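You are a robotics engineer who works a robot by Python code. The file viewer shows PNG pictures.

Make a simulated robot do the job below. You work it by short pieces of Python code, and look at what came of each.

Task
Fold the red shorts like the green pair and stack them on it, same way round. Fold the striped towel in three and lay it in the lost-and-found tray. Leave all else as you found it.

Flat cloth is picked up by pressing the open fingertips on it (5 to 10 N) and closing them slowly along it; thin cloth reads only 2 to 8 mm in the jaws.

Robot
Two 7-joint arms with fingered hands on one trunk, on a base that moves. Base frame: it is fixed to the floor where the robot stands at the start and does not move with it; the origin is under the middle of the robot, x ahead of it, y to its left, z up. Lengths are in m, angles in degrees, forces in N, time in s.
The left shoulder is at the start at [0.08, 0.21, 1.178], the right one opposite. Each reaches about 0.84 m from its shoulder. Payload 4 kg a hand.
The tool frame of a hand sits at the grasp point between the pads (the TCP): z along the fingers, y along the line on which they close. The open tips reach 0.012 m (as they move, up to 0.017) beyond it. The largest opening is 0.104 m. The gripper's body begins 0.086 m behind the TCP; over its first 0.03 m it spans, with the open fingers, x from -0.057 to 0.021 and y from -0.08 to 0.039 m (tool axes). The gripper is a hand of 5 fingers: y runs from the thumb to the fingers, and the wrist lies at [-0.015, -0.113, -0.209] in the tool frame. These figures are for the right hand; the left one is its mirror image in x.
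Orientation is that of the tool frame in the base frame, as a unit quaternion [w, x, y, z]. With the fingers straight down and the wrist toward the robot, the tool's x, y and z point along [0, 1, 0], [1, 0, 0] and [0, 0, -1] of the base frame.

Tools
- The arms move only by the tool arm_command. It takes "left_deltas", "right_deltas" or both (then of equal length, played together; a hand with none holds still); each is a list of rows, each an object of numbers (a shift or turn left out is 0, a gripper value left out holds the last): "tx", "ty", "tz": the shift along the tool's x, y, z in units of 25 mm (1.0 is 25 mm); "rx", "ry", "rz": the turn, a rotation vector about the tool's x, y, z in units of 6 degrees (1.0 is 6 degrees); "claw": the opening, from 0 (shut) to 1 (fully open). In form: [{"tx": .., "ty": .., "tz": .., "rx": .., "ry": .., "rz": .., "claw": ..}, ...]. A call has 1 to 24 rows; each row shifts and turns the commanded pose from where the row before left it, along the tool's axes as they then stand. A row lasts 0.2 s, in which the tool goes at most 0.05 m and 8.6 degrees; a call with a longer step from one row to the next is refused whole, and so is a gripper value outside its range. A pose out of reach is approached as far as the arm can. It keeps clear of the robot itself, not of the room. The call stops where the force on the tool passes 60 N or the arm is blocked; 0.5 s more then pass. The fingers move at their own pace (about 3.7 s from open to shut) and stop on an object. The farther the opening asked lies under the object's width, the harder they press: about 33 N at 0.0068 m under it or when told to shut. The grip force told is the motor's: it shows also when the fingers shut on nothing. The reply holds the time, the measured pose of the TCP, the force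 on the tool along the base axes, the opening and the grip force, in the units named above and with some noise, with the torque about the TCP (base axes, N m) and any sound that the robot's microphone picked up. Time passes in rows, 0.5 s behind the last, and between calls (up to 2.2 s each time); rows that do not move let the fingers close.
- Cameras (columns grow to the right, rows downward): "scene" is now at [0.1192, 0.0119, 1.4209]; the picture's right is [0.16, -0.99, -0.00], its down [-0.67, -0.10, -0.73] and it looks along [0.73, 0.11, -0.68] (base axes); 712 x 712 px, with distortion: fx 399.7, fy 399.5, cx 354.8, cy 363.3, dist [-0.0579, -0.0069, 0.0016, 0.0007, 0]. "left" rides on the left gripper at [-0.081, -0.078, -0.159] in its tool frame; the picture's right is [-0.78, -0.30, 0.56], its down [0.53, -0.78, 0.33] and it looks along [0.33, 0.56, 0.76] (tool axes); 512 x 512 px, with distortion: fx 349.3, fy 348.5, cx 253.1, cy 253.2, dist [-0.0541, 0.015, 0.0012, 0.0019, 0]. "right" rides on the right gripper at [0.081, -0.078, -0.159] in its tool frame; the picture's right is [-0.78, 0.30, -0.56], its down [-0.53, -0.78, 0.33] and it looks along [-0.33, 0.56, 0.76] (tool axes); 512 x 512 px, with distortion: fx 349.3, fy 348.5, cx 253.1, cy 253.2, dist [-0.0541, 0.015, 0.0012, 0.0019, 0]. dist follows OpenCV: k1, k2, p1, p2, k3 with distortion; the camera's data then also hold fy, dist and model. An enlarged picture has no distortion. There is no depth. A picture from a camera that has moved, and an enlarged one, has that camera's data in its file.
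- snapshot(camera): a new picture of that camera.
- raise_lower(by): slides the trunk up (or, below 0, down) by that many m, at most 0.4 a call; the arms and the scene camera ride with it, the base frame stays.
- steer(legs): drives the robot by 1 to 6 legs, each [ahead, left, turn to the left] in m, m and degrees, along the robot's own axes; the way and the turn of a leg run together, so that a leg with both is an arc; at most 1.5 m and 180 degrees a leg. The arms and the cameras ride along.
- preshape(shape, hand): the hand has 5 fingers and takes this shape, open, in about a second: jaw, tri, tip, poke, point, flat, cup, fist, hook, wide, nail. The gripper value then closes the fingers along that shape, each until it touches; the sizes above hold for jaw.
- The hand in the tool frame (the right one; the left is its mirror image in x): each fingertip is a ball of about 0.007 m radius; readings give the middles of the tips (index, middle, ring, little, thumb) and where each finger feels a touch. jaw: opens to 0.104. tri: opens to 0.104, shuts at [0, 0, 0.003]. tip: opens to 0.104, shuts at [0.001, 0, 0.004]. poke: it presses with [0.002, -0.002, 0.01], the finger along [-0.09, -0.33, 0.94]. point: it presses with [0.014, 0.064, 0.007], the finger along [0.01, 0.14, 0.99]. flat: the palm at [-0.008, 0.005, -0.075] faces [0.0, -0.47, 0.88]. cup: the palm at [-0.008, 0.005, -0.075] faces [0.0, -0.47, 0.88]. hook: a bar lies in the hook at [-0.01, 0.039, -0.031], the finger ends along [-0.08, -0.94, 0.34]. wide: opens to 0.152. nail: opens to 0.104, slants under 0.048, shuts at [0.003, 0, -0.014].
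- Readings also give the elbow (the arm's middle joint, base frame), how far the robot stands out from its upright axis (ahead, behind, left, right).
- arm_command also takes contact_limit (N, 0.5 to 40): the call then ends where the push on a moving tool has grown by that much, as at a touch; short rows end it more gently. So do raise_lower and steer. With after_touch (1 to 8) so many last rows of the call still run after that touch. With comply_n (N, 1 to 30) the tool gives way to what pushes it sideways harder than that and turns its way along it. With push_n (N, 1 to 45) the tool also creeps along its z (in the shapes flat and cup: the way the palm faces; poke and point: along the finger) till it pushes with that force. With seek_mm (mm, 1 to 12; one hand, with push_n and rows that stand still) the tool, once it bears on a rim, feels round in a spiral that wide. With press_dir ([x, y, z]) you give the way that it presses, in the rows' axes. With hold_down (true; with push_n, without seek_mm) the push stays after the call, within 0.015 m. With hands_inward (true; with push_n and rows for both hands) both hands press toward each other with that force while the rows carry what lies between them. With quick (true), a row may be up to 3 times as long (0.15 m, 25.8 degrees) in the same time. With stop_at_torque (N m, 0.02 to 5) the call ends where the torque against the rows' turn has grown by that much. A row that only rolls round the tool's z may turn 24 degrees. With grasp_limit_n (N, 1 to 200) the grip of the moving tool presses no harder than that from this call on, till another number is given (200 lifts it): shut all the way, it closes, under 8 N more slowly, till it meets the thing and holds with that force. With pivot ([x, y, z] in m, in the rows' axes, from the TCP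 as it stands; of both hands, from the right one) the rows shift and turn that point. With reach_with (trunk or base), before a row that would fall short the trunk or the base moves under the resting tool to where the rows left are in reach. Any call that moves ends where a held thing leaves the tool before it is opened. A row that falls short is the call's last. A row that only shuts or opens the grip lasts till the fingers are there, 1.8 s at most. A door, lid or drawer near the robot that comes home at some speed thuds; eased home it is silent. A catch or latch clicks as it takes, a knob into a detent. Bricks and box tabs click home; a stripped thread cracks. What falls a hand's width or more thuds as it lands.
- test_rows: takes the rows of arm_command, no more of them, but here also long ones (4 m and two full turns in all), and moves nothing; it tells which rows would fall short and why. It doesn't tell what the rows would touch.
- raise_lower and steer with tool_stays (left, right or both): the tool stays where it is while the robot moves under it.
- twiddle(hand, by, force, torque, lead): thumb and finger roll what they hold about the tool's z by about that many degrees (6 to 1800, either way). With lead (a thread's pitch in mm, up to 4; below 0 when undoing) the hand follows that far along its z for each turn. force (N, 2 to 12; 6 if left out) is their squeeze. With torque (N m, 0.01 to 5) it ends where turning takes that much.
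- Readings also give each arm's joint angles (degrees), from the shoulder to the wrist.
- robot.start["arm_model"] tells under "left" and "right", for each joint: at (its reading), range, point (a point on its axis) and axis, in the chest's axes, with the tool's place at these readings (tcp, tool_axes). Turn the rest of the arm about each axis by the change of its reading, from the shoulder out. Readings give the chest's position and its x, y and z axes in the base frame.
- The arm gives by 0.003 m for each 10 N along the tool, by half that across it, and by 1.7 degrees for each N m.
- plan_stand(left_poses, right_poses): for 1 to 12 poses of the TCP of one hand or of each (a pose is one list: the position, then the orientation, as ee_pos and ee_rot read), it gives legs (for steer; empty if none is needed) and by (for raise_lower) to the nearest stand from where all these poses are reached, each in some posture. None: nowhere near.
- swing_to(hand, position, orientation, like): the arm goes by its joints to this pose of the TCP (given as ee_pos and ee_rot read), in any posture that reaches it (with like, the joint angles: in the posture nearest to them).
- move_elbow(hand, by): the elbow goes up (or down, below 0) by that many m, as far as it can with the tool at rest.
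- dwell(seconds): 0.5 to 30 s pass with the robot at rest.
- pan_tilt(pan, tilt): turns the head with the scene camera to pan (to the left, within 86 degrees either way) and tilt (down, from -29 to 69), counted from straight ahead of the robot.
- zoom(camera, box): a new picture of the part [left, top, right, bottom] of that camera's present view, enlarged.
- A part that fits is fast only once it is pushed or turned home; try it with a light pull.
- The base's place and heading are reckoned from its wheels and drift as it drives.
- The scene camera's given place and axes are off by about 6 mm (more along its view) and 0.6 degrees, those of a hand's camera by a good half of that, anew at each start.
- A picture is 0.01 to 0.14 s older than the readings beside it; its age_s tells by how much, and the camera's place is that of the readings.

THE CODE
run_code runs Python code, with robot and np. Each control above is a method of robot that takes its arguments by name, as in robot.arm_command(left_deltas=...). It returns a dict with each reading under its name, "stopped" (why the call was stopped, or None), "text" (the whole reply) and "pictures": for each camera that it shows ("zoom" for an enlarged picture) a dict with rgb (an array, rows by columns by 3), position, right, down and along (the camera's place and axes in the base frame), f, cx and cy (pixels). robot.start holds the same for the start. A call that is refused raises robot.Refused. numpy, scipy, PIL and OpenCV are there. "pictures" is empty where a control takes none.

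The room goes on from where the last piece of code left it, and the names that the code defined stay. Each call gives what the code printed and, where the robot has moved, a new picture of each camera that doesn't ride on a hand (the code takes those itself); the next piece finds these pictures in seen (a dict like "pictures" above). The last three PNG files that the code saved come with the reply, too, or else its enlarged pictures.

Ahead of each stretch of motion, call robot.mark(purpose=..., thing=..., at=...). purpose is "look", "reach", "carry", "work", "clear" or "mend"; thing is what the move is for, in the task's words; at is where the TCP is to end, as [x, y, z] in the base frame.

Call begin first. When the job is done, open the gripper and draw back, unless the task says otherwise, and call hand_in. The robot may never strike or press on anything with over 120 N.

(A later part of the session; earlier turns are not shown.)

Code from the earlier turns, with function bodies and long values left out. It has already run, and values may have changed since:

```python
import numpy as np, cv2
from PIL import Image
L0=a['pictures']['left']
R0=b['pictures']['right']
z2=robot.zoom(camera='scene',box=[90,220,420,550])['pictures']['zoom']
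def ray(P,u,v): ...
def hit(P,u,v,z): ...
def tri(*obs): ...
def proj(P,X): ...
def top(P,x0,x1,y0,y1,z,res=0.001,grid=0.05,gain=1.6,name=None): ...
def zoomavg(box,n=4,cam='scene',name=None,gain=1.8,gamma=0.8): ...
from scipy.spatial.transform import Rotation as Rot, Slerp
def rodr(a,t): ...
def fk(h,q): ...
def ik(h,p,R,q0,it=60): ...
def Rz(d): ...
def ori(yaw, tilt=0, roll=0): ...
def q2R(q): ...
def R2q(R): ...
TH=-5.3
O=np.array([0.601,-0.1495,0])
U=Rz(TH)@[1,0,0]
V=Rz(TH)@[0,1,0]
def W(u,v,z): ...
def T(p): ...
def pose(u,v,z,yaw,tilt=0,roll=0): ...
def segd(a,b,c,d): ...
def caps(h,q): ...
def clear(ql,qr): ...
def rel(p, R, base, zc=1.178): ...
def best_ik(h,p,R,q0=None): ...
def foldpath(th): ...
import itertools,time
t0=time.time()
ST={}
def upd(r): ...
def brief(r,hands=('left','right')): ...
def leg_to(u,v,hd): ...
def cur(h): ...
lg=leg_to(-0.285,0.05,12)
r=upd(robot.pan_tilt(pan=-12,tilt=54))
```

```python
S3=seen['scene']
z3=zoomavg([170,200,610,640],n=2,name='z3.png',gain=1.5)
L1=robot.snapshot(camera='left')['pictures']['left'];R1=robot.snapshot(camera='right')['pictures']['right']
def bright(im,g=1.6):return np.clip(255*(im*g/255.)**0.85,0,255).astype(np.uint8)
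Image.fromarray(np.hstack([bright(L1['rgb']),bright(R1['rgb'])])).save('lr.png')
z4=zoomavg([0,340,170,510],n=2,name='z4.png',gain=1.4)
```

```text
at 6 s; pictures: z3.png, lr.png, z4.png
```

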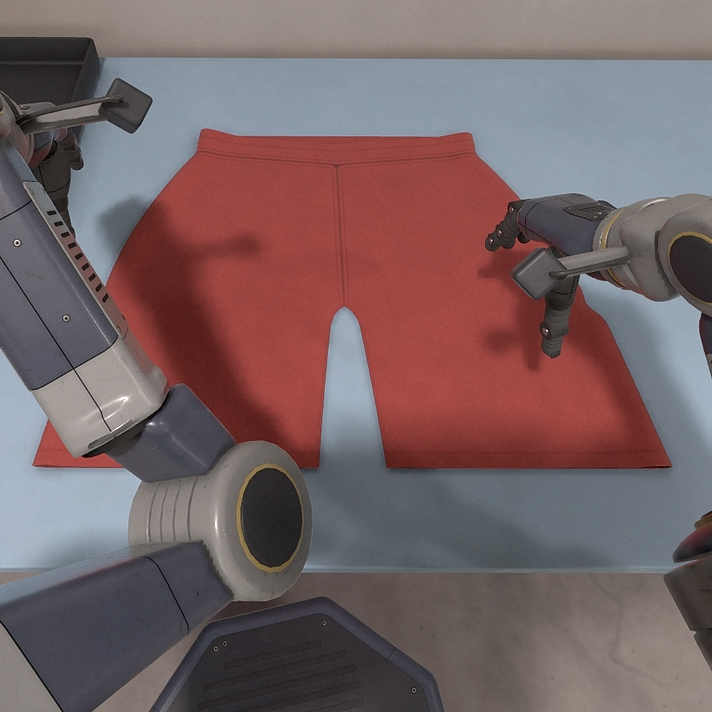

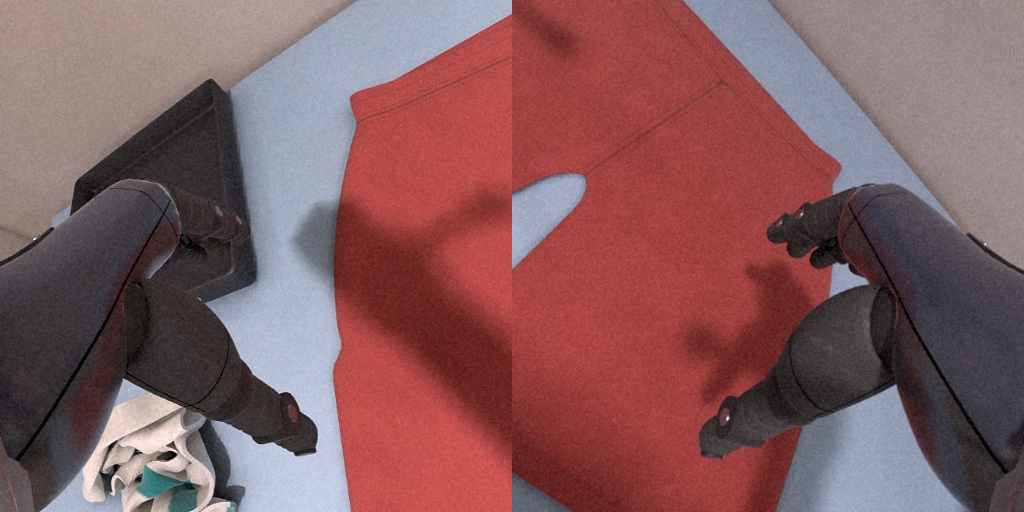

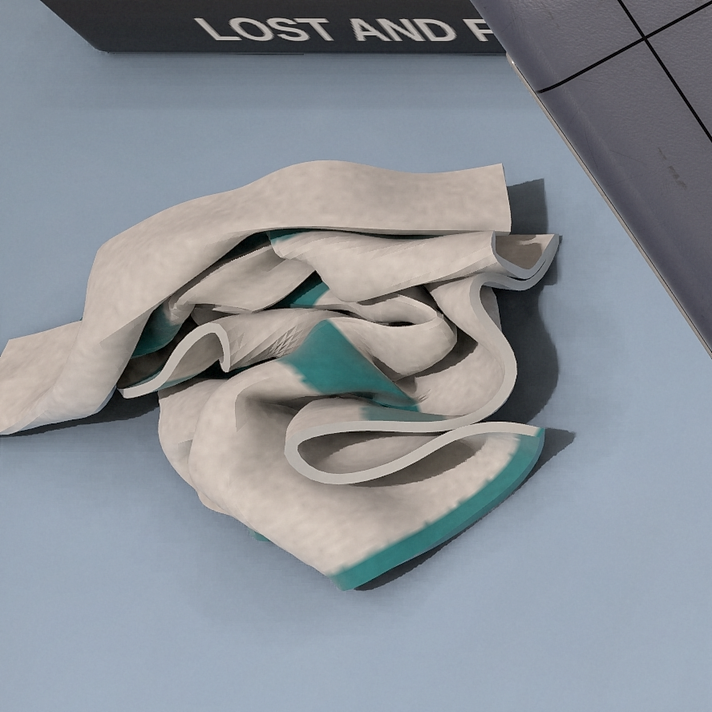

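```python
def triT(*o):
    X,e=tri(*o);return T(X).round(4).tolist(),e
print('crotch',triT((z3,344,306),(R1,584-512,176)),triT((z3,344,306),(z2,359,336)),triT((R0,219,32),(R1,584-512,176)))
print('wbC',triT((z3,338,166),(R1,722-512,81)),triT((z3,338,166),(z2,314,221)))
print('wbL',triT((z3,197,152),(L1,357,123)),triT((z3,197,152),(z2,146,248)))
print('wtL',triT((z3,202,129),(L1,351,96)),triT((z3,202,129),(z2,147,225)))
print('wbR',triT((z3,475,153),(R1,834-512,181)),triT((z3,475,153),(z2,454,177)))
print('hemRo',triT((z3,672,466),(z2,693,357)))
print('hemLo',triT((z3,33,465),(z2,32,584)),triT((z3,33,465),(L0,278,273)))
print('hemRi',triT((z3,387,467),(z2,442,447)),triT((z3,387,467),(R0,176,116)))
for z in (0.79,0.80,0.81):
    print(z,[T(hit(z3,u,v,z))[:2].round(3).tolist() for u,v in((33,465),(672,466),(344,306),(338,166),(197,152),(475,153),(100,569),(640,569))])
```

```text
crotch ([0.1879, 0.0047, 0.8009], [0.0041, 0.0041]) ([0.1828, 0.0018, 0.8015], [0.0024, 0.0024]) ([0.1863, 0.0027, 0.8126], [0.0003, 0.0003])
wbC ([0.3886, 0.0035, 0.8268], [0.0049, 0.0049]) ([0.3922, 0.0034, 0.8173], [0.0018, 0.0018])
wbL ([0.4642, 0.2041, 0.7795], [0.006, 0.006]) ([0.407, 0.1932, 0.827], [0.0007, 0.0007])
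wtL ([0.4714, 0.1942, 0.8183], [0.0064, 0.0064]) ([0.4433, 0.1883, 0.8346], [0.0017, 0.0017])
wbR ([0.3784, -0.1697, 0.858], [0.0042, 0.0042]) ([0.4333, -0.1905, 0.8034], [0.0029, 0.0029])
hemRo ([0.0004, -0.3093, 0.805], [0.0011, 0.0011])
hemLo ([-0.0075, 0.3083, 0.8179], [0.0008, 0.0008]) ([-0.0217, 0.2884, 0.8642], [0.0008, 0.0008])
hemRi ([-0.0026, -0.0325, 0.8047], [0.0021, 0.0021]) ([-0.0035, -0.0338, 0.8149], [0.0051, 0.0051])
0.79 [[0.001, 0.321], [0.005, -0.317], [0.19, 0.003], [0.419, 0.003], [0.445, 0.203], [0.446, -0.193], [-0.092, 0.236], [-0.089, -0.255]]
0.8 [[-0.002, 0.317], [0.002, -0.311], [0.184, 0.004], [0.409, 0.004], [0.435, 0.2], [0.436, -0.189], [-0.094, 0.233], [-0.09, -0.25]]
0.81 [[-0.005, 0.313], [-0.001, -0.305], [0.177, 0.005], [0.399, 0.005], [0.425, 0.198], [0.425, -0.185], [-0.095, 0.23], [-0.092, -0.245]]
at 6 s; pictures: none, as the robot has not moved
```

```python
def rows_from(p0,R0,poses,claws=None):
    rows=[];p,R=np.array(p0),R0
    for i,(p1,R1_) in enumerate(poses):
        d=R.T@(np.array(p1)-p)/0.025;w=np.degrees(Rot.from_matrix(R.T@R1_).as_rotvec())/6
        row=dict(tx=float(d[0]),ty=float(d[1]),tz=float(d[2]),rx=float(w[0]),ry=float(w[1]),rz=float(w[2]))
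        if claws is not None and claws[i] is not None:row['claw']=float(np.clip(claws[i],0,1))
        rows.append(row);p,R=np.array(p1),R1_
    return rows
def PT(u,v,z,yaw,tilt=0,roll=0):return W(u,v,z),ori(yaw+TH,tilt,roll)
def ease(n):
    w=np.ones(n)
    if n>=3:w[0]=w[-1]=0.5
    if n>=7:w[0]=w[-1]=0.33;w[1]=w[-2]=0.7
    return np.cumsum(w)/w.sum()
from scipy.interpolate import PchipInterpolator
class Path:
    def __init__(s,pts,vmax=0.04,wmax=7.5):
        P=np.array([p for p,_ in pts]);Rs=Rot.from_matrix([R for _,R in pts])
        d=np.linalg.norm(np.diff(P,axis=0),axis=1)/vmax;a=np.degrees((Rs[:-1].inv()*Rs[1:]).magnitude())/wmax
        c=np.maximum(np.maximum(d,a),1e-3);s.L=c.sum();t=np.r_[0,np.cumsum(c)]/s.L
        s.f=PchipInterpolator(t,P,axis=0);s.sl=Slerp(np.clip(t,0,1),Rs);s.t1=np.clip(t,0,1)[-1]
    def __call__(s,x):
        x=min(max(x,0),s.t1);return s.f(x),s.sl([x]).as_matrix()[0]
def okrows(rows):
    return all(np.linalg.norm([r['tx'],r['ty'],r['tz']])<=1.96 and np.linalg.norm([r['rx'],r['ry'],r['rz']])<=1.41 for r in rows)
def plan(left=None,right=None,cl=None,cr=None,vmax=0.04,n=None):
    tg={'left':left,'right':right};cw={'left':cl,'right':cr}
    ps={h:Path([cur(h)]+list(t),vmax) for h,t in tg.items() if t is not None}
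    N=max(n or 1,int(np.ceil(max(p.L for p in ps.values())+1.5)))
    while True:
        out={}
        for h,p in ps.items():
            out[h+'_deltas']=rows_from(*cur(h),[p(x) for x in ease(N)],None if cw[h] is None else [cw[h]]*N)
        if all(okrows(x) for x in out.values()):return out
        N+=1
def run(rows,**kw):
    N=len(next(iter(rows.values())));k=int(np.ceil(N/24));m=int(np.ceil(N/k))
    for i in range(0,N,m):
        r=upd(robot.arm_command(**{h:x[i:i+m] for h,x in rows.items()},**kw))
        if r['stopped']:break
    return r
def test(left=None,right=None):
    kw={h+'_deltas':rows_from(*cur(h),t) for h,t in(('left',left),('right',right)) if t is not None}
    print(robot.test_rows(**kw)['text'])
def base_now():
    x,y,a=ST['robot x, y, heading'];t=T([x,y,0]);return (t[0],t[1],a-TH)
def relnow(p,R):
    C=np.array(ST['chest axes']).T;return C.T@(p-np.array(ST['chest position'])),C.T@R
print(base_now())
test(left=[PT(0.022,0.289,0.87,-60),PT(0.022,0.289,0.81,-60)])
test(right=[PT(0.42,0.175,0.88,55,-10),PT(0.42,0.175,0.81,55,-10)])
for s in ([88,37,-70,133,40,-98,14],[60,20,-60,110,30,-60,0],[40,30,-40,100,20,-70,0],[70,40,-80,110,60,-50,0]):
    q,e=ik('left',*relnow(*PT(0.022,0.289,0.87,-60)),s);print(q.round(),round(e,4),fk('left',q)[2][3].round(2))
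q,e=ik('right',*relnow(*PT(0.42,0.175,0.81,55,-10)),ST['right_joint angles']);print(q.round(),round(e,4),fk('right',q)[2][3].round(2))
```

```text
(np.float64(-0.29762085204629574), np.float64(0.05032373622096155), 12.2)
every row is in reach
left fingertips at the last pose, as now bent (base frame): [[0.667, 0.082, 0.807], [0.683, 0.088, 0.806], [0.699, 0.094, 0.81], [0.711, 0.103, 0.829], [0.624, 0.19, 0.808]]
every row is in reach
right fingertips at the last pose, as now bent (base frame): [[1.067, 0.034, 0.807], [1.081, 0.024, 0.809], [1.093, 0.014, 0.816], [1.101, 0.005, 0.837], [0.996, -0.059, 0.809]]
[ 77.  41. -83. 115.  71. -87. -43.] 0.0001 [ 0.1   0.4  -0.23]
[ 75.  32. -75. 115.  66. -95. -46.] 0.0001 [ 0.1   0.37 -0.26]
[  67.   23.  -62.  115.   59. -103.  -51.] 0.0003 [ 0.1   0.32 -0.28]
[ 78.  57. -94. 115.  81. -71. -39.] 0.0002 [ 0.11  0.46 -0.16]
[ -3.  69. -60.  20.  63. -42. -30.] 0.0003 [ 0.36 -0.21 -0.12]
at 6 s; pictures: scene
```

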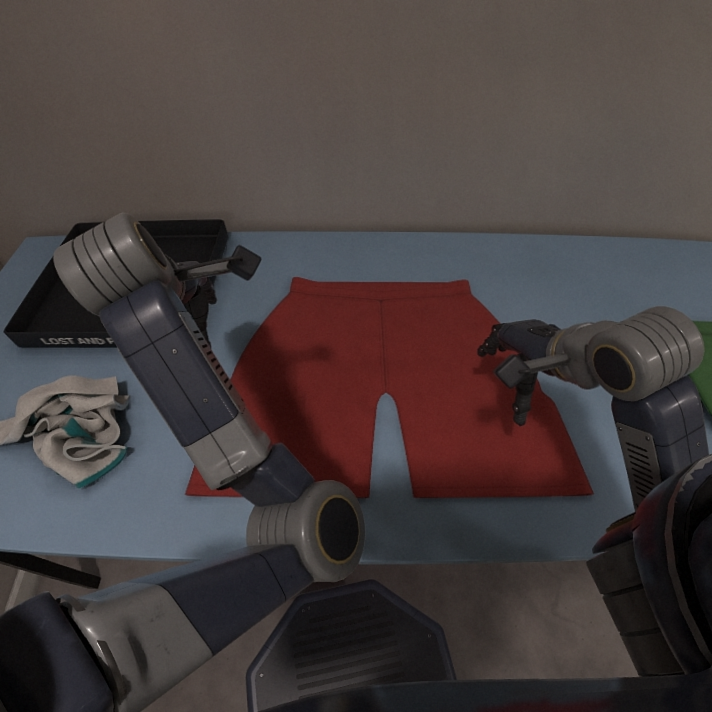

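```python
def fkW(h,q):
    P,R,pts,_=fk(h,q);C=np.array(ST['chest axes']).T;c=np.array(ST['chest position'])
    return C@P+c,C@R,pts@C.T+c
qt,e=ik('left',*relnow(*PT(0.03,0.289,0.91,-60)),[78,50,-88,115,76,-78,-41]);print(qt.round())
q0=np.array(ST['left_joint angles'])
for s in np.linspace(0,1,9):
    q=q0+(qt-q0)*s;P,R,pts=fkW('left',q);print(T(P).round(3),T(pts[3]).round(2),np.round(clear(q,ST['right_joint angles']),3))
# whole fold
ql=qt;qr=np.array([-3,69,-60,20,63,-42,-30.])
for th,vb in((0,.05),(20,.05),(40,.05),(60,.05),(120,-.15),(140,-.15),(160,-.15),(180,-.15)):
    hem,wa=foldpath(th);base=(-0.2976,vb,12.2)
    ql,el=ik('left',*rel(W(*hem),ori(TH-60),base),ql);qr,er=ik('right',*rel(W(*wa),ori(TH+52,-12),base),qr)
    print(th,ql.round(),round(el,3),qr.round(),round(er,3),np.round(clear(ql,qr),3))
```

```text
[ 73.  55. -82. 116.  82. -80. -35.]
[0.177 0.269 0.992] [-0.09  0.1   1.  ] [0.169 0.036]
[0.222 0.302 1.079] [-0.05  0.16  0.99] [0.202 0.087]
[0.24  0.318 1.15 ] [-0.03  0.23  0.99] [0.257 0.134]
[0.243 0.316 1.184] [-0.03  0.3   0.99] [0.291 0.175]
[0.237 0.306 1.174] [-0.05  0.37  0.99] [0.292 0.176]
[0.219 0.3   1.124] [-0.08  0.43  0.99] [0.298 0.176]
[0.18  0.301 1.048] [-0.13  0.47  1.  ] [0.3   0.176]
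[0.115 0.301 0.969] [-0.2  0.5  1. ] [0.3   0.176]
[0.03  0.289 0.91 ] [-0.26  0.52  1.  ] [0.3   0.176]
0 [ 82.  44. -99. 109.  71. -71. -47.] 0.0 [ -8.  71. -55.  11.  60. -39. -31.] 0.0 [0.229 0.171]
20 [ 72.  52. -85. 118.  77. -79. -32.] 0.0 [ -1.  72. -58.  25.  56. -48. -23.] 0.0 [0.222 0.158]
40 [ 56.  64. -72. 123.  84. -82. -12.] 0.0 [  6.  73. -58.  35.  55. -55. -21.] 0.0 [0.215 0.126]
60 [ 37.  78. -65. 122.  86. -81.   9.] 0.0 [ 14.  74. -57.  43.  57. -61. -22.] 0.0 [0.209 0.088]
120 [ 19.  84. -70. 117.  79. -77.  24.] 0.0 [ 10.  75. -57.  40.  56. -60. -21.] 0.0 [0.112 0.067]
140 [  5.  80. -81. 110.  64. -70.  33.] 0.0 [ 16.  70. -57.  44.  56. -58. -25.] 0.0 [0.064 0.058]
160 [ -3.  72. -91. 102.  51. -62.  37.] 0.0 [ 20.  65. -57.  44.  56. -54. -30.] 0.0 [0.049 0.066]
180 [ -6.  61. -97.  92.  40. -53.  37.] 0.0 [ 19.  61. -57.  39.  57. -48. -35.] 0.0 [0.073 0.072]
at 6 s; pictures: none, as the robot has not moved
```

```python
robot.mark(purpose='reach',thing='red shorts, left hem corner and left waist corner',at=W(0.022,0.289,0.81).tolist())
p,R=PT(0.03,0.289,0.91,-60)
r=upd(robot.swing_to(hand='left',position=p.tolist(),orientation=R2q(R),like=qt.tolist()));brief(r)
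rows=plan(left=[PT(0.022,0.289,0.845,-60)],right=[PT(0.33,0.08,0.92,40,-8),PT(0.418,0.175,0.86,52,-12)],cl=0.45,cr=0.5)
r=run(rows);brief(r)
print(r['left_fingertips'],r['right_fingertips'])
def tipsW(h):
    p,R=cur(h);return np.array(ST[h+'_fingertips'])@R.T+p
def hands(name='lr.png',drop=None,marks=()):
    out=[];ims=[]
    for h in('left','right'):
        P=robot.snapshot(camera=h)['pictures'][h];out.append(P)
        im=cv2.resize(bright(P['rgb']),None,fx=1.5,fy=1.5,interpolation=cv2.INTER_CUBIC)
        for t in tipsW(h):
            uv=proj(P,t)*1.5+0.25
            if np.isfinite(uv).all():cv2.circle(im,tuple(np.round(uv).astype(int)),2,(0,255,255),-1)
            if drop:
                uv=proj(P,[t[0],t[1],drop])*1.5+0.25
                if np.isfinite(uv).all():cv2.circle(im,tuple(np.round(uv).astype(int)),4,(255,255,0),1)
        ims.append(im)
    Image.fromarray(np.hstack(ims)).save(name);return out
L2,R2=hands(drop=0.805)
print(T(tipsW('left')[0]),T(tipsW('left')[4]),T(tipsW('right')[0]),T(tipsW('right')[4]))
```

```text
t 11.4 stopped: None base [0.3093, -0.0719, 6.9] chest z 1.1776
  left T [0.0303, 0.2886, 0.91] F [2.5, -2.8, 1.0] w 0.1037 g 0.2 q [73.0, 56.6, -82.9, 116.2, 82.6, -79.2, -34.8] elb [-0.26, 0.52, 1.01]
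  right T [0.1269, -0.1514, 0.9415] F [-0.8, -2.5, -0.4] w 0.1037 g 0.1 q [88.2, 37.3, -70.4, 133.2, 40.5, -98.3, 14.2] elb [-0.15, -0.31, 0.94]
t 15.0 stopped: None base [0.3093, -0.0719, 6.9] chest z 1.1771
  left T [0.0223, 0.2896, 0.8451] F [-1.2, -2.9, -0.9] w 0.0467 g 0.0 q [81.0, 48.6, -94.6, 113.4, 74.9, -74.1, -43.0] elb [-0.3, 0.5, 0.98]
  right T [0.417, 0.1743, 0.8608] F [-2.3, 3.1, 0.6] w 0.0516 g 0.1 q [1.7, 69.5, -59.1, 34.5, 50.9, -50.2, -15.2] elb [0.1, -0.1, 1.06]
  > left joints allow a turn about the tool's z of: [180.0, -190.0]
  > right joints allow a turn about the tool's z of: [70.0, -20.0]
[[-0.0057, 0.0293, 0.0033], [0.0112, 0.0303, 0.0036], [0.0272, 0.0308, -0.0007], [0.0441, 0.0321, -0.0122], [-0.0002, -0.031, 0.0033]] [[0.0063, 0.0319, 0.0037], [-0.0111, 0.0327, 0.0047], [-0.0269, 0.0344, 0.0006], [-0.0429, 0.0361, -0.0125], [-0.0005, -0.0325, 0.0031]]
[0.03224034 0.26142061 0.84197754] [0.00649896 0.31622574 0.84163258] [0.43243571 0.2027055  0.85597507] [0.39782039 0.14800166 0.85777205]
at 15 s; pictures: scene, lr.png
```

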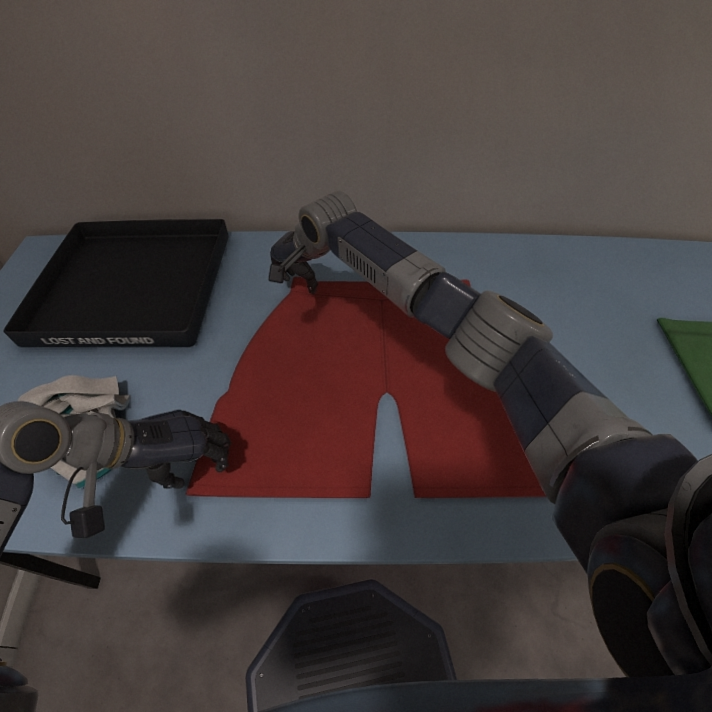

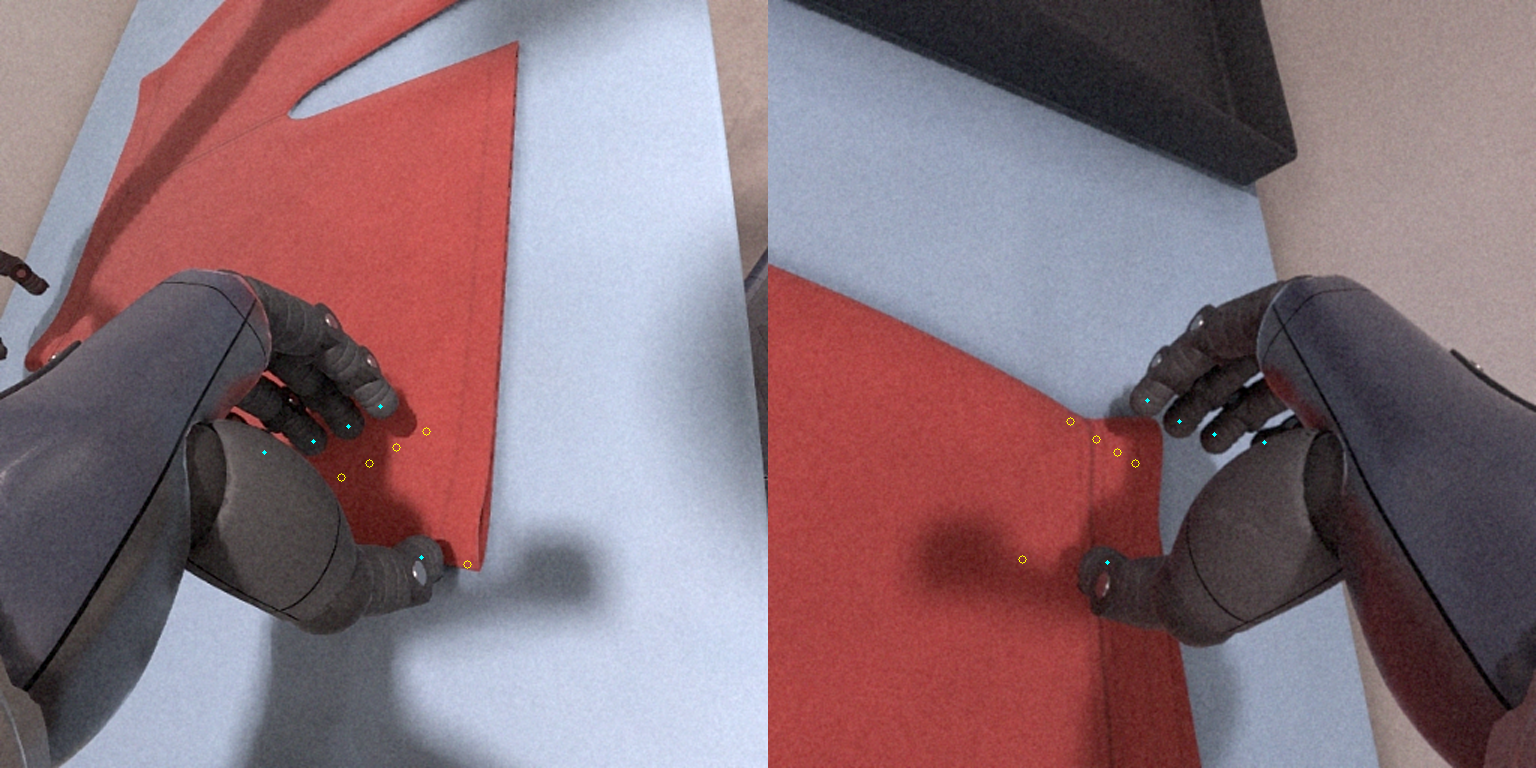

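```python
print(triT((L2,320,380),(z3,33,465)),triT((L2,345,28),(z3,319,467)),triT((L2,193,75),(z3,344,306),(R1,72,176)))
print('wbL',triT((R2,(1085-768)/1.5,420/1.5),(z3,197,152),(L1,357,123)),'wtL',triT((R2,(1158-768)/1.5,422/1.5),(z3,202,129),(L1,351,96)))
rows=plan(left=[PT(0.024,0.287,0.80,-60)],right=[PT(0.418,0.173,0.825,52,-12)],vmax=0.008)
r=run(rows,contact_limit=5);brief(r)
```

```text
([-0.0002, 0.3171, 0.8019], [0.0021, 0.0021]) ([-0.0014, 0.036, 0.8062], [0.0021, 0.0021]) ([0.1847, 0.004, 0.8077], [0.0013, 0.005, 0.0037])
wbL ([0.4619, 0.2041, 0.7815], [0.001, 0.0056, 0.0064]) wtL ([0.4788, 0.1957, 0.8135], [0.0032, 0.0078, 0.0051])
t 17.2 stopped: stopped in row 7 (left hand): the force on the tool changed by as much as was asked; the commanded pose now lies on the row's line, as far along as the tool got base [0.3093, -0.0719, 6.9] chest z 1.1775
  left T [0.023, 0.2882, 0.8138] F [-1.5, -2.0, 4.0] w 0.0462 g 0.1 q [82.6, 46.4, -99.6, 110.2, 72.2, -70.6, -46.9] elb [-0.3, 0.49, 0.97]
  right T [0.4169, 0.1731, 0.836] F [0.8, 1.8, -1.3] w 0.0516 g 0.0 q [0.6, 67.6, -58.6, 31.7, 50.8, -47.0, -16.9] elb [0.1, -0.1, 1.05]
  > left joints allow a turn about the tool's z of: [180.0, -190.0]
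  > right joints allow a turn about the tool's z of: [70.0, -20.0]
  > stopped in row 7 (left hand): the force on the tool changed by as much as was asked; the commanded pose now lies on the row's line, as far along as the tool got
at 17 s; pictures: scene
```

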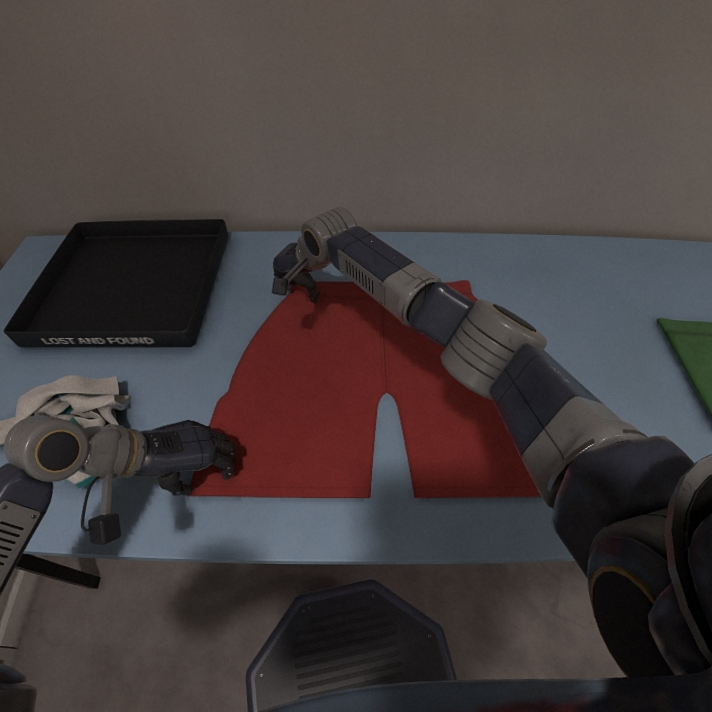

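```python
rows=plan(right=[PT(0.420,0.172,0.805,52,-12,-1.5)],vmax=0.008)
r=run(rows,contact_limit=5);brief(r)
L3,R3=hands()
print(r['text'])
```

```text
t 19.0 stopped: stopped in row 5 (right hand): the force on the tool changed by as much as was asked; the commanded pose now lies on the row's line, as far along as the tool got base [0.3093, -0.0719, 6.9] chest z 1.1776
  left T [0.0224, 0.2877, 0.814] F [-1.1, -2.0, 2.1] w 0.0467 g 0.0 q [82.7, 46.4, -99.7, 110.4, 72.1, -70.6, -46.7] elb [-0.3, 0.49, 0.97]
  right T [0.4189, 0.1725, 0.816] F [-1.8, -0.7, 1.3] w 0.0518 g 0.0 q [-0.5, 66.3, -57.7, 28.6, 51.4, -43.8, -19.4] elb [0.09, -0.09, 1.05]
  > right joints allow a turn about the tool's z of: [70.0, -20.0]
  > stopped in row 5 (right hand): the force on the tool changed by as much as was asked; the commanded pose now lies on the row's line, as far along as the tool got
time_s: 19.0
left_ee_pos: [0.6499, 0.1349, 0.814]
left_ee_rot: [0.0, 0.977, 0.214, -0.001]
left_ft_force: [-1.1, -2.0, 2.1]
left_torque: [0.4, -0.22, 0.2]
left_grip_width: 0.0467
left_grasp_force: 0.0
left_shape: jaw
left_fingertips: [[-0.0061, 0.0316, 0.0037], [0.0107, 0.0313, 0.0037], [0.0272, 0.0308, -0.0007], [0.0441, 0.0321, -0.0122], [-0.0002, -0.031, 0.0033]]
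left_joint angles: [82.7, 46.4, -99.7, 110.4, 72.1, -70.6, -46.7]
left_elbow: [0.344, 0.366, 0.9731]
right_ee_pos: [1.034, -0.0164, 0.816]
right_ee_rot: [0.099, 0.366, 0.925, -0.033]
right_ft_force: [-1.8, -0.7, 1.3]
right_torque: [-0.09, -0.1, 0.18]
right_grip_width: 0.0518
right_grasp_force: 0.0
right_shape: jaw
right_fingertips: [[0.0063, 0.0319, 0.0037], [-0.0111, 0.0327, 0.0047], [-0.0269, 0.0344, 0.0006], [-0.0429, 0.0361, -0.0125], [-0.0002, -0.0338, 0.0035]]
right_joint angles: [-0.5, 66.3, -57.7, 28.6, 51.4, -43.8, -19.4]
right_elbow: [0.684, -0.252, 1.047]
right joints allow a turn about the tool's z of: [70.0, -20.0]
trunk travel left (down, up): [-0.553, 0.287]
robot x, y, heading: [0.3093, -0.0719, 6.9]
stands out: [0.79, 0.27, 0.51, 0.3]
chest position: [0.3119, -0.0709, 1.1776]
chest axes: [[0.9925, 0.122, -0.0026], [-0.122, 0.9925, -0.0008], [0.0025, 0.0011, 1.0]]
head pan, tilt: [-11.9, 54.1]
stopped in row 5 (right hand): the force on the tool changed by as much as was asked; the commanded pose now lies on the row's line, as far along as the tool got
at 19 s; pictures: scene, lr.png
```

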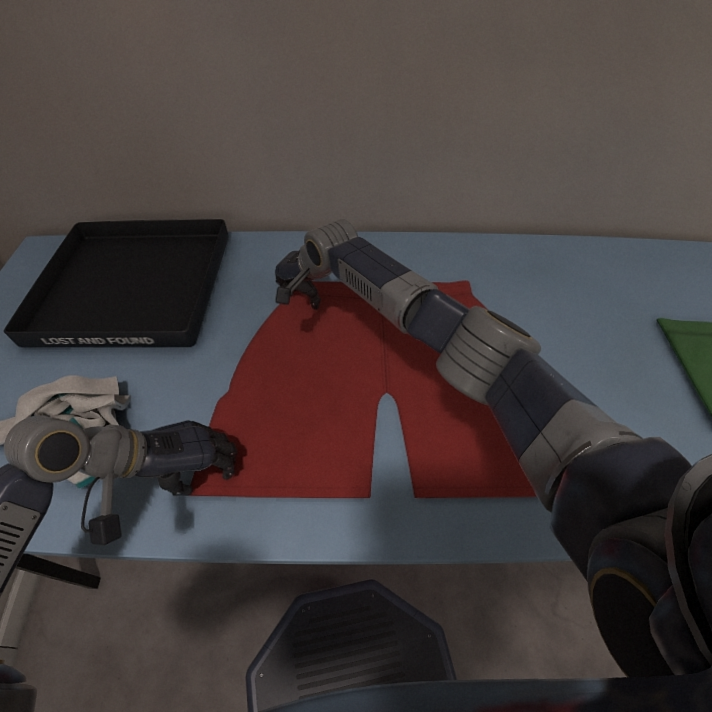

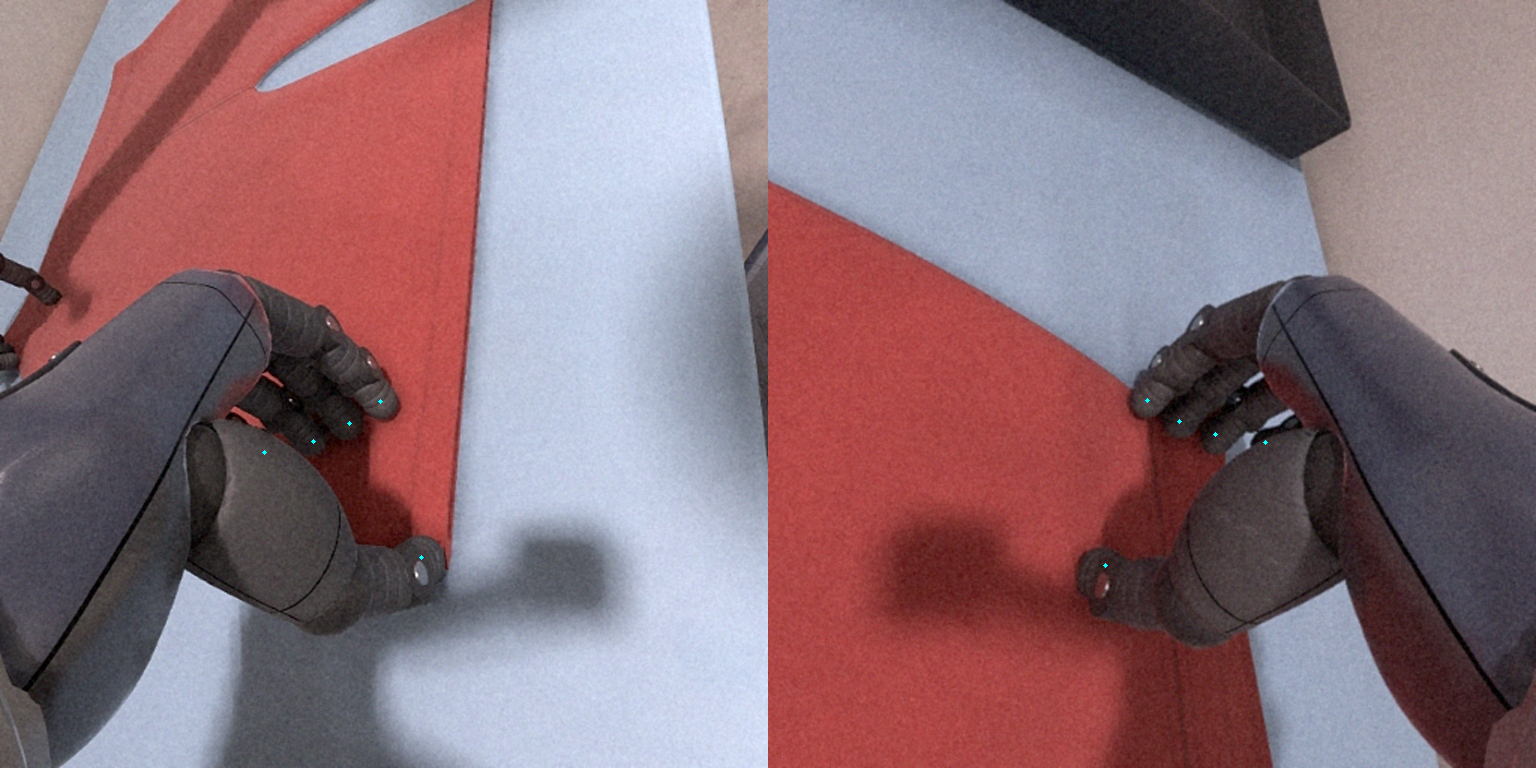

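```python
def pinch_rows(c0,shift=0.0,n=12,pre=3,post=3):
    rows=[dict(claw=float(c0)) for i in range(pre)]
    rows+=[dict(ty=shift/0.025/n,claw=float(c0*(1-(i+1)/n))) for i in range(n)]
    rows+=[dict(claw=0.0) for i in range(post)]
    return rows
robot.mark(purpose='work',thing='red shorts: pinch the left hem corner and left waist corner',at=W(0.028,0.278,0.814).tolist())
r=upd(robot.arm_command(left_deltas=pinch_rows(0.45,0.012),right_deltas=pinch_rows(0.5,-0.012),push_n=7));brief(r)
print(r['left_fingertips'],r['right_fingertips'])
L3,R3=hands()
```

```text
t 22.3 stopped: stopped in row 14 (right hand): the held thing left the tool; the commanded pose is now the measured one base [0.3093, -0.0719, 6.9] chest z 1.1775
  left T [0.0282, 0.279, 0.8129] F [-1.0, -1.5, 2.7] w 0.0103 g 32.7 q [80.7, 45.6, -99.2, 109.7, 71.2, -70.0, -45.6] elb [-0.3, 0.49, 0.97]
  right T [0.4161, 0.1648, 0.8133] F [-0.6, 1.5, 3.8] w 0.0062 g 32.9 q [1.9, 64.6, -57.9, 32.2, 50.0, -43.7, -18.6] elb [0.09, -0.11, 1.04]
  > left joints allow a turn about the tool's z of: [180.0, -190.0]
  > right joints allow a turn about the tool's z of: [70.0, -20.0]
  > stopped in row 14 (right hand): the held thing left the tool; the commanded pose is now the measured one
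[[-0.0084, 0.0131, 0.0031], [0.0097, 0.0134, 0.0029], [0.0268, 0.0102, 0.0], [0.042, 0.0114, -0.0118], [-0.002, -0.0005, -0.0006]] [[0.0056, 0.0077, 0.0032], [-0.0113, 0.0088, 0.0035], [-0.0268, 0.0076, -0.0005], [-0.0432, 0.0099, -0.0123], [0.0004, -0.0009, -0.0002]]
at 23 s; pictures: scene, lr.png
```

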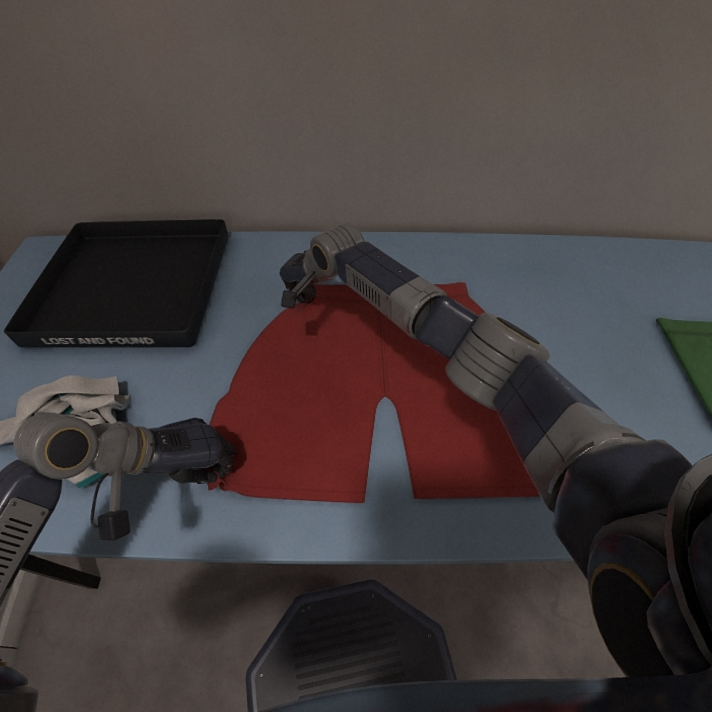

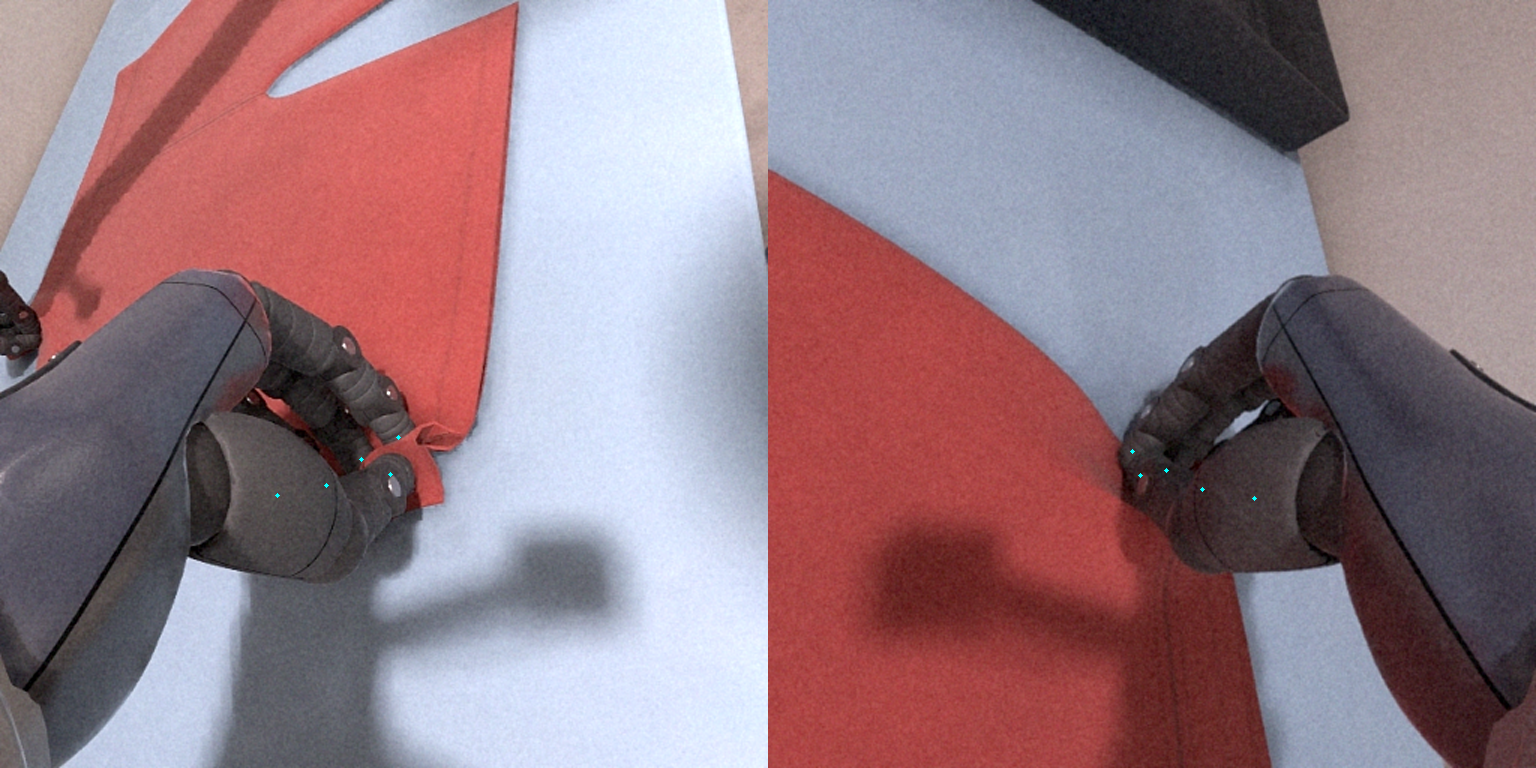

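```python
a1=zoomavg([190,250,330,390],n=4,cam='right',gain=2.2)
a2=zoomavg([260,250,360,350],n=4,cam='scene',gain=2.5)
a3=zoomavg([0,180,90,270],n=4,cam='left',gain=2)
def side(ims,name,h=600,g=2.0):
    Image.fromarray(np.hstack([cv2.resize(bright(i,g),(int(i.shape[1]*h/i.shape[0]),h),interpolation=cv2.INTER_CUBIC) for i in ims])).save(name)
side([a1['rgb'],a2['rgb'],a3['rgb']],'z.png',g=2.3)
print(r['text'])
```

```text
time_s: 22.3
left_ee_pos: [0.6549, 0.1257, 0.8129]
left_ee_rot: [0.004, 0.977, 0.213, 0.0]
left_ft_force: [-1.0, -1.5, 2.7]
left_torque: [0.07, -0.23, 0.07]
left_grip_width: 0.0103
left_grasp_force: 32.7
left_shape: jaw
left_fingertips: [[-0.0084, 0.0131, 0.0031], [0.0097, 0.0134, 0.0029], [0.0268, 0.0102, 0.0], [0.042, 0.0114, -0.0118], [-0.002, -0.0005, -0.0006]]
left_joint angles: [80.7, 45.6, -99.2, 109.7, 71.2, -70.0, -45.6]
left_elbow: [0.352, 0.363, 0.97]
right_ee_pos: [1.0305, -0.0238, 0.8133]
right_ee_rot: [0.102, 0.366, 0.924, -0.028]
right_ft_force: [-0.6, 1.5, 3.8]
right_torque: [-0.32, 0.13, -0.01]
right_grip_width: 0.0062
right_grasp_force: 32.9
right_shape: jaw
right_fingertips: [[0.0056, 0.0077, 0.0032], [-0.0113, 0.0088, 0.0035], [-0.0268, 0.0076, -0.0005], [-0.0432, 0.0099, -0.0123], [0.0004, -0.0009, -0.0002]]
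right_joint angles: [1.9, 64.6, -57.9, 32.2, 50.0, -43.7, -18.6]
right_elbow: [0.681, -0.264, 1.039]
left joints allow a turn about the tool's z of: [180.0, -190.0]
right joints allow a turn about the tool's z of: [70.0, -20.0]
trunk travel left (down, up): [-0.553, 0.287]
robot x, y, heading: [0.3093, -0.0719, 6.9]
stands out: [0.78, 0.27, 0.5, 0.31]
chest position: [0.3114, -0.0709, 1.1775]
chest axes: [[0.9925, 0.1219, -0.0021], [-0.1219, 0.9925, -0.0009], [0.002, 0.0012, 1.0]]
head pan, tilt: [-11.9, 54.1]
stopped in row 14 (right hand): the held thing left the tool; the commanded pose is now the measured one
at 23 s; pictures: z.png
```

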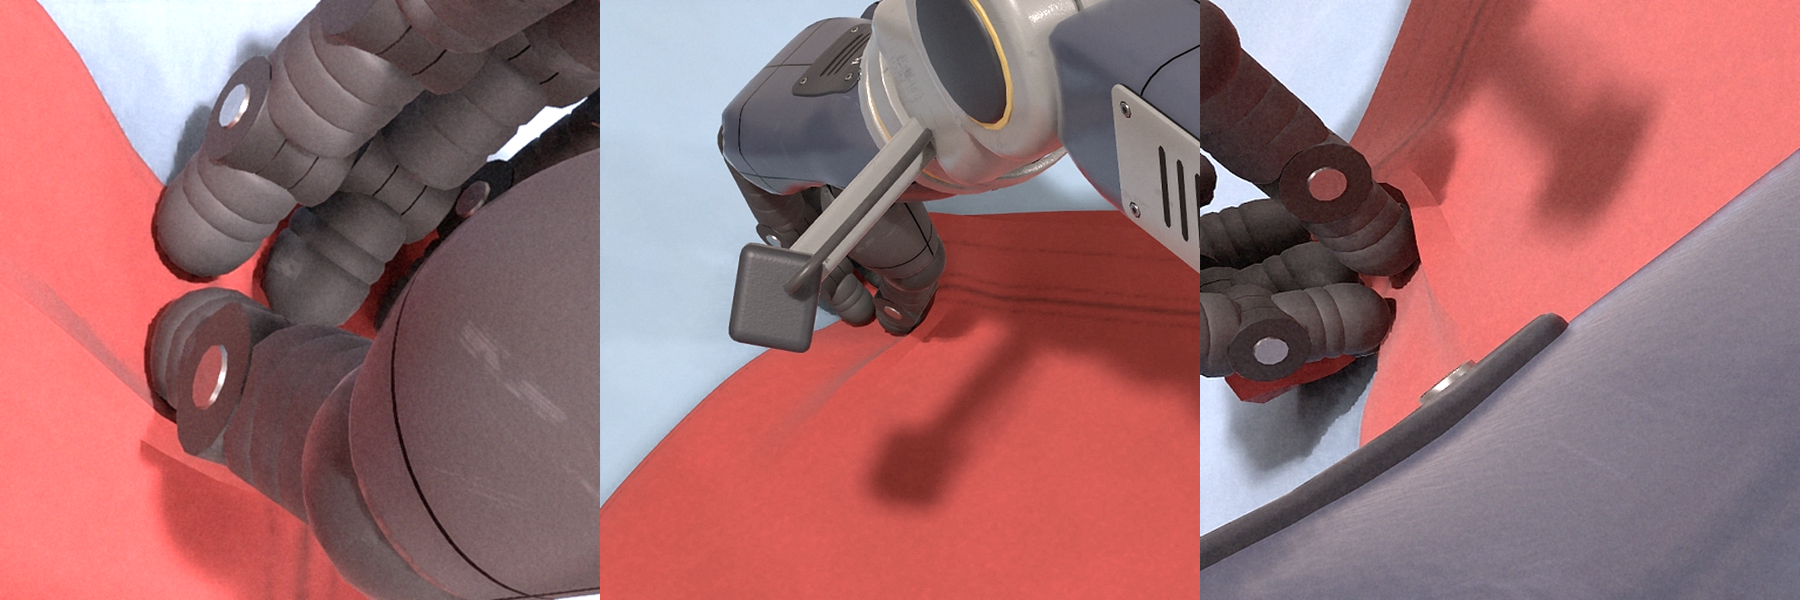

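```python
robot.mark(purpose='work',thing='red shorts: fold the left half over the right',at=W(0.028,0.272,0.845).tolist())
r=run(plan(left=[PT(0.028,0.274,0.843,-60)],right=[PT(0.416,0.160,0.845,52,-12,-1.5)],vmax=0.015));brief(r)
print(r['left_fingertips'],r['right_fingertips'])
L3,R3=hands()
```

```text
t 24.9 stopped: None base [0.3093, -0.0719, 6.9] chest z 1.1775
  left T [0.0275, 0.2742, 0.8416] F [-0.1, -2.2, -3.0] w 0.0038 g 4.1 q [77.8, 47.7, -95.1, 113.5, 72.1, -73.2, -40.4] elb [-0.28, 0.5, 0.98]
  right T [0.4156, 0.1608, 0.8439] F [-1.9, 1.1, -1.6] w 0.0057 g 0.0 q [4.2, 66.0, -57.7, 37.5, 48.8, -48.6, -16.4] elb [0.09, -0.12, 1.05]
  > left joints allow a turn about the tool's z of: [180.0, -190.0]
  > right joints allow a turn about the tool's z of: [80.0, -30.0]
[[-0.0058, 0.0104, 0.0044], [0.011, 0.0095, 0.0042], [0.0274, 0.0051, 0.0005], [0.0433, 0.0067, -0.0128], [-0.001, -0.0064, 0.0016]] [[0.0065, 0.0102, 0.0033], [-0.011, 0.0092, 0.0044], [-0.0265, 0.0096, 0.0], [-0.0425, 0.0122, -0.0122], [-0.0002, -0.0105, 0.0037]]
at 25 s; pictures: scene, lr.png
```

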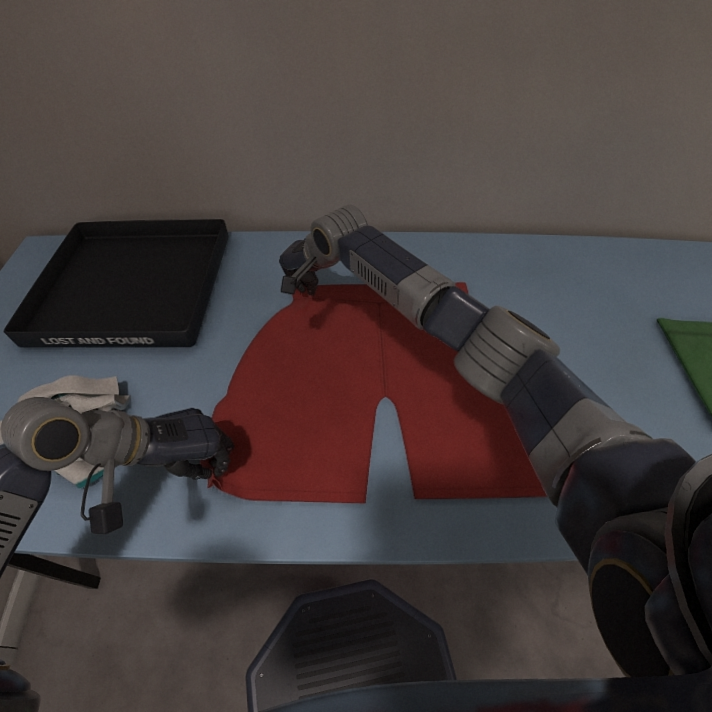

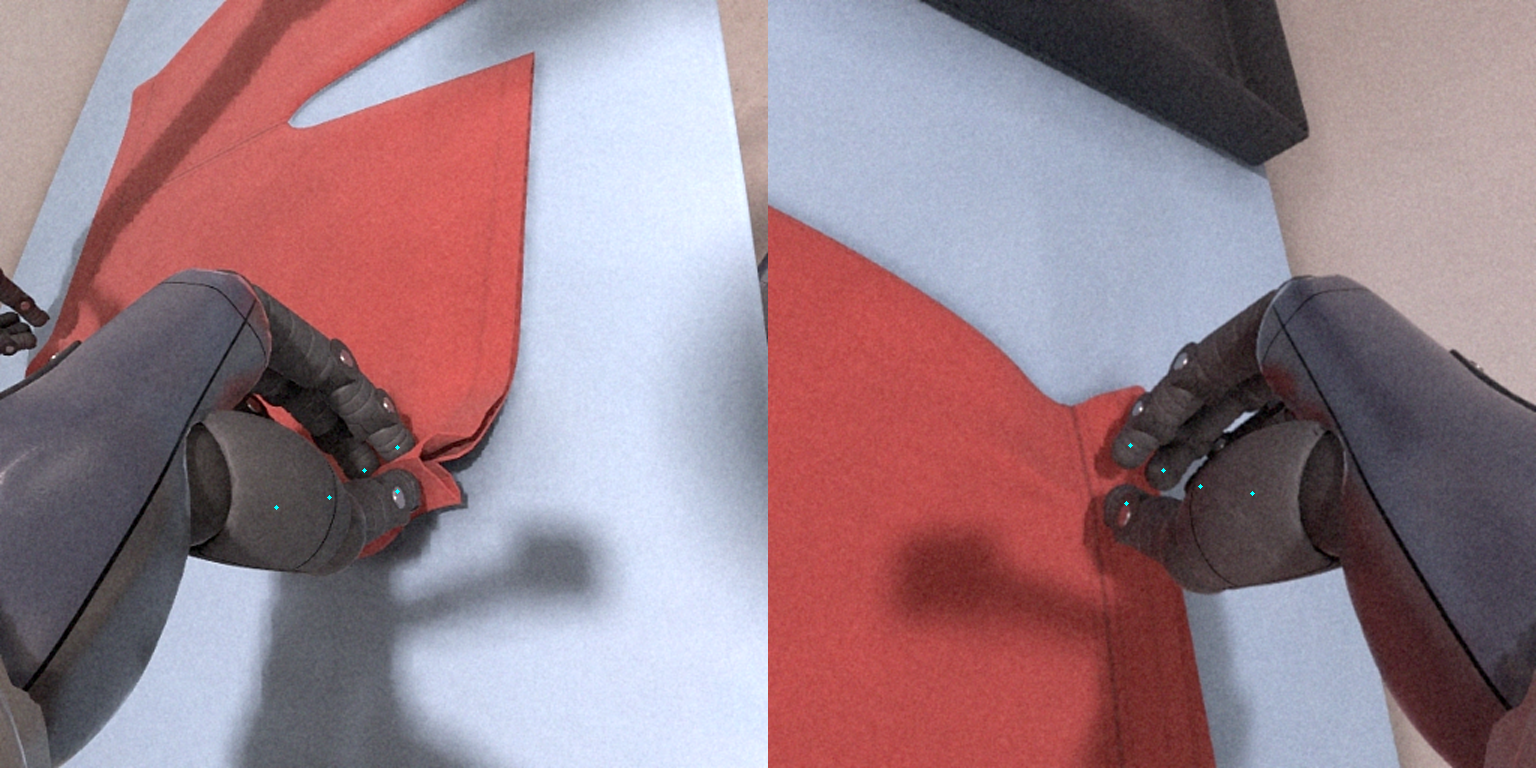

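```python
def topT(P,u0,u1,v0,v1,z,res=0.001,grid=0.05,gain=1.6,name=None,marks=()):
    us=np.arange(u1,u0,-res);vs=np.arange(v1,v0,-res)
    A,B=np.meshgrid(us,vs,indexing='ij')
    X=O+A[...,None]*U+B[...,None]*V+np.array([0,0,z])
    uv=np.nan_to_num(proj(P,X),nan=-10).astype(np.float32)
    im=bright(cv2.remap(np.ascontiguousarray(P['rgb']),uv[...,0],uv[...,1],cv2.INTER_CUBIC),gain)
    if grid:
        ov=im.copy();gu=np.arange(np.ceil(u0/grid)*grid,u1,grid);gv=np.arange(np.ceil(v0/grid)*grid,v1,grid)
        for x in gu:
            k=int(round((u1-x)/res));cv2.line(ov,(0,k),(im.shape[1],k),(255,255,255),1)
        for y in gv:
            c=int(round((v1-y)/res));cv2.line(ov,(c,0),(c,im.shape[0]),(255,255,255),1)
        im=cv2.addWeighted(im,0.75,ov,0.25,0)
        for x in gu:cv2.putText(im,'%.2f'%x,(2,int(round((u1-x)/res))-2),0,0.38,(255,255,0),1)
        for y in gv:cv2.putText(im,'%.2f'%y,(int(round((v1-y)/res))-16,11),0,0.36,(255,255,0),1)
    for m in marks:cv2.circle(im,(int(round((v1-m[1])/res)),int(round((u1-m[0])/res))),4,(0,255,255),1)
    if name: Image.fromarray(im).save(name)
    return im
a1=zoomavg([100,170,400,470],n=4,cam='right')
a2=zoomavg([240,230,380,370],n=4,cam='scene')
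side([a1['rgb'],a2['rgb']],'z.png',h=712,g=1.9)
Image.fromarray(np.hstack([topT(a1,0.28,0.52,0.06,0.30,0.805,res=0.0004,grid=0.02),topT(a2,0.28,0.52,0.06,0.30,0.805,res=0.0004,grid=0.02,gain=2)])).save('t.png')
topT(seen['scene'],-0.12,0.6,-0.45,0.45,0.805,name='t1.png');
```

```text
at 25 s; pictures: z.png, t.png, t1.png
```

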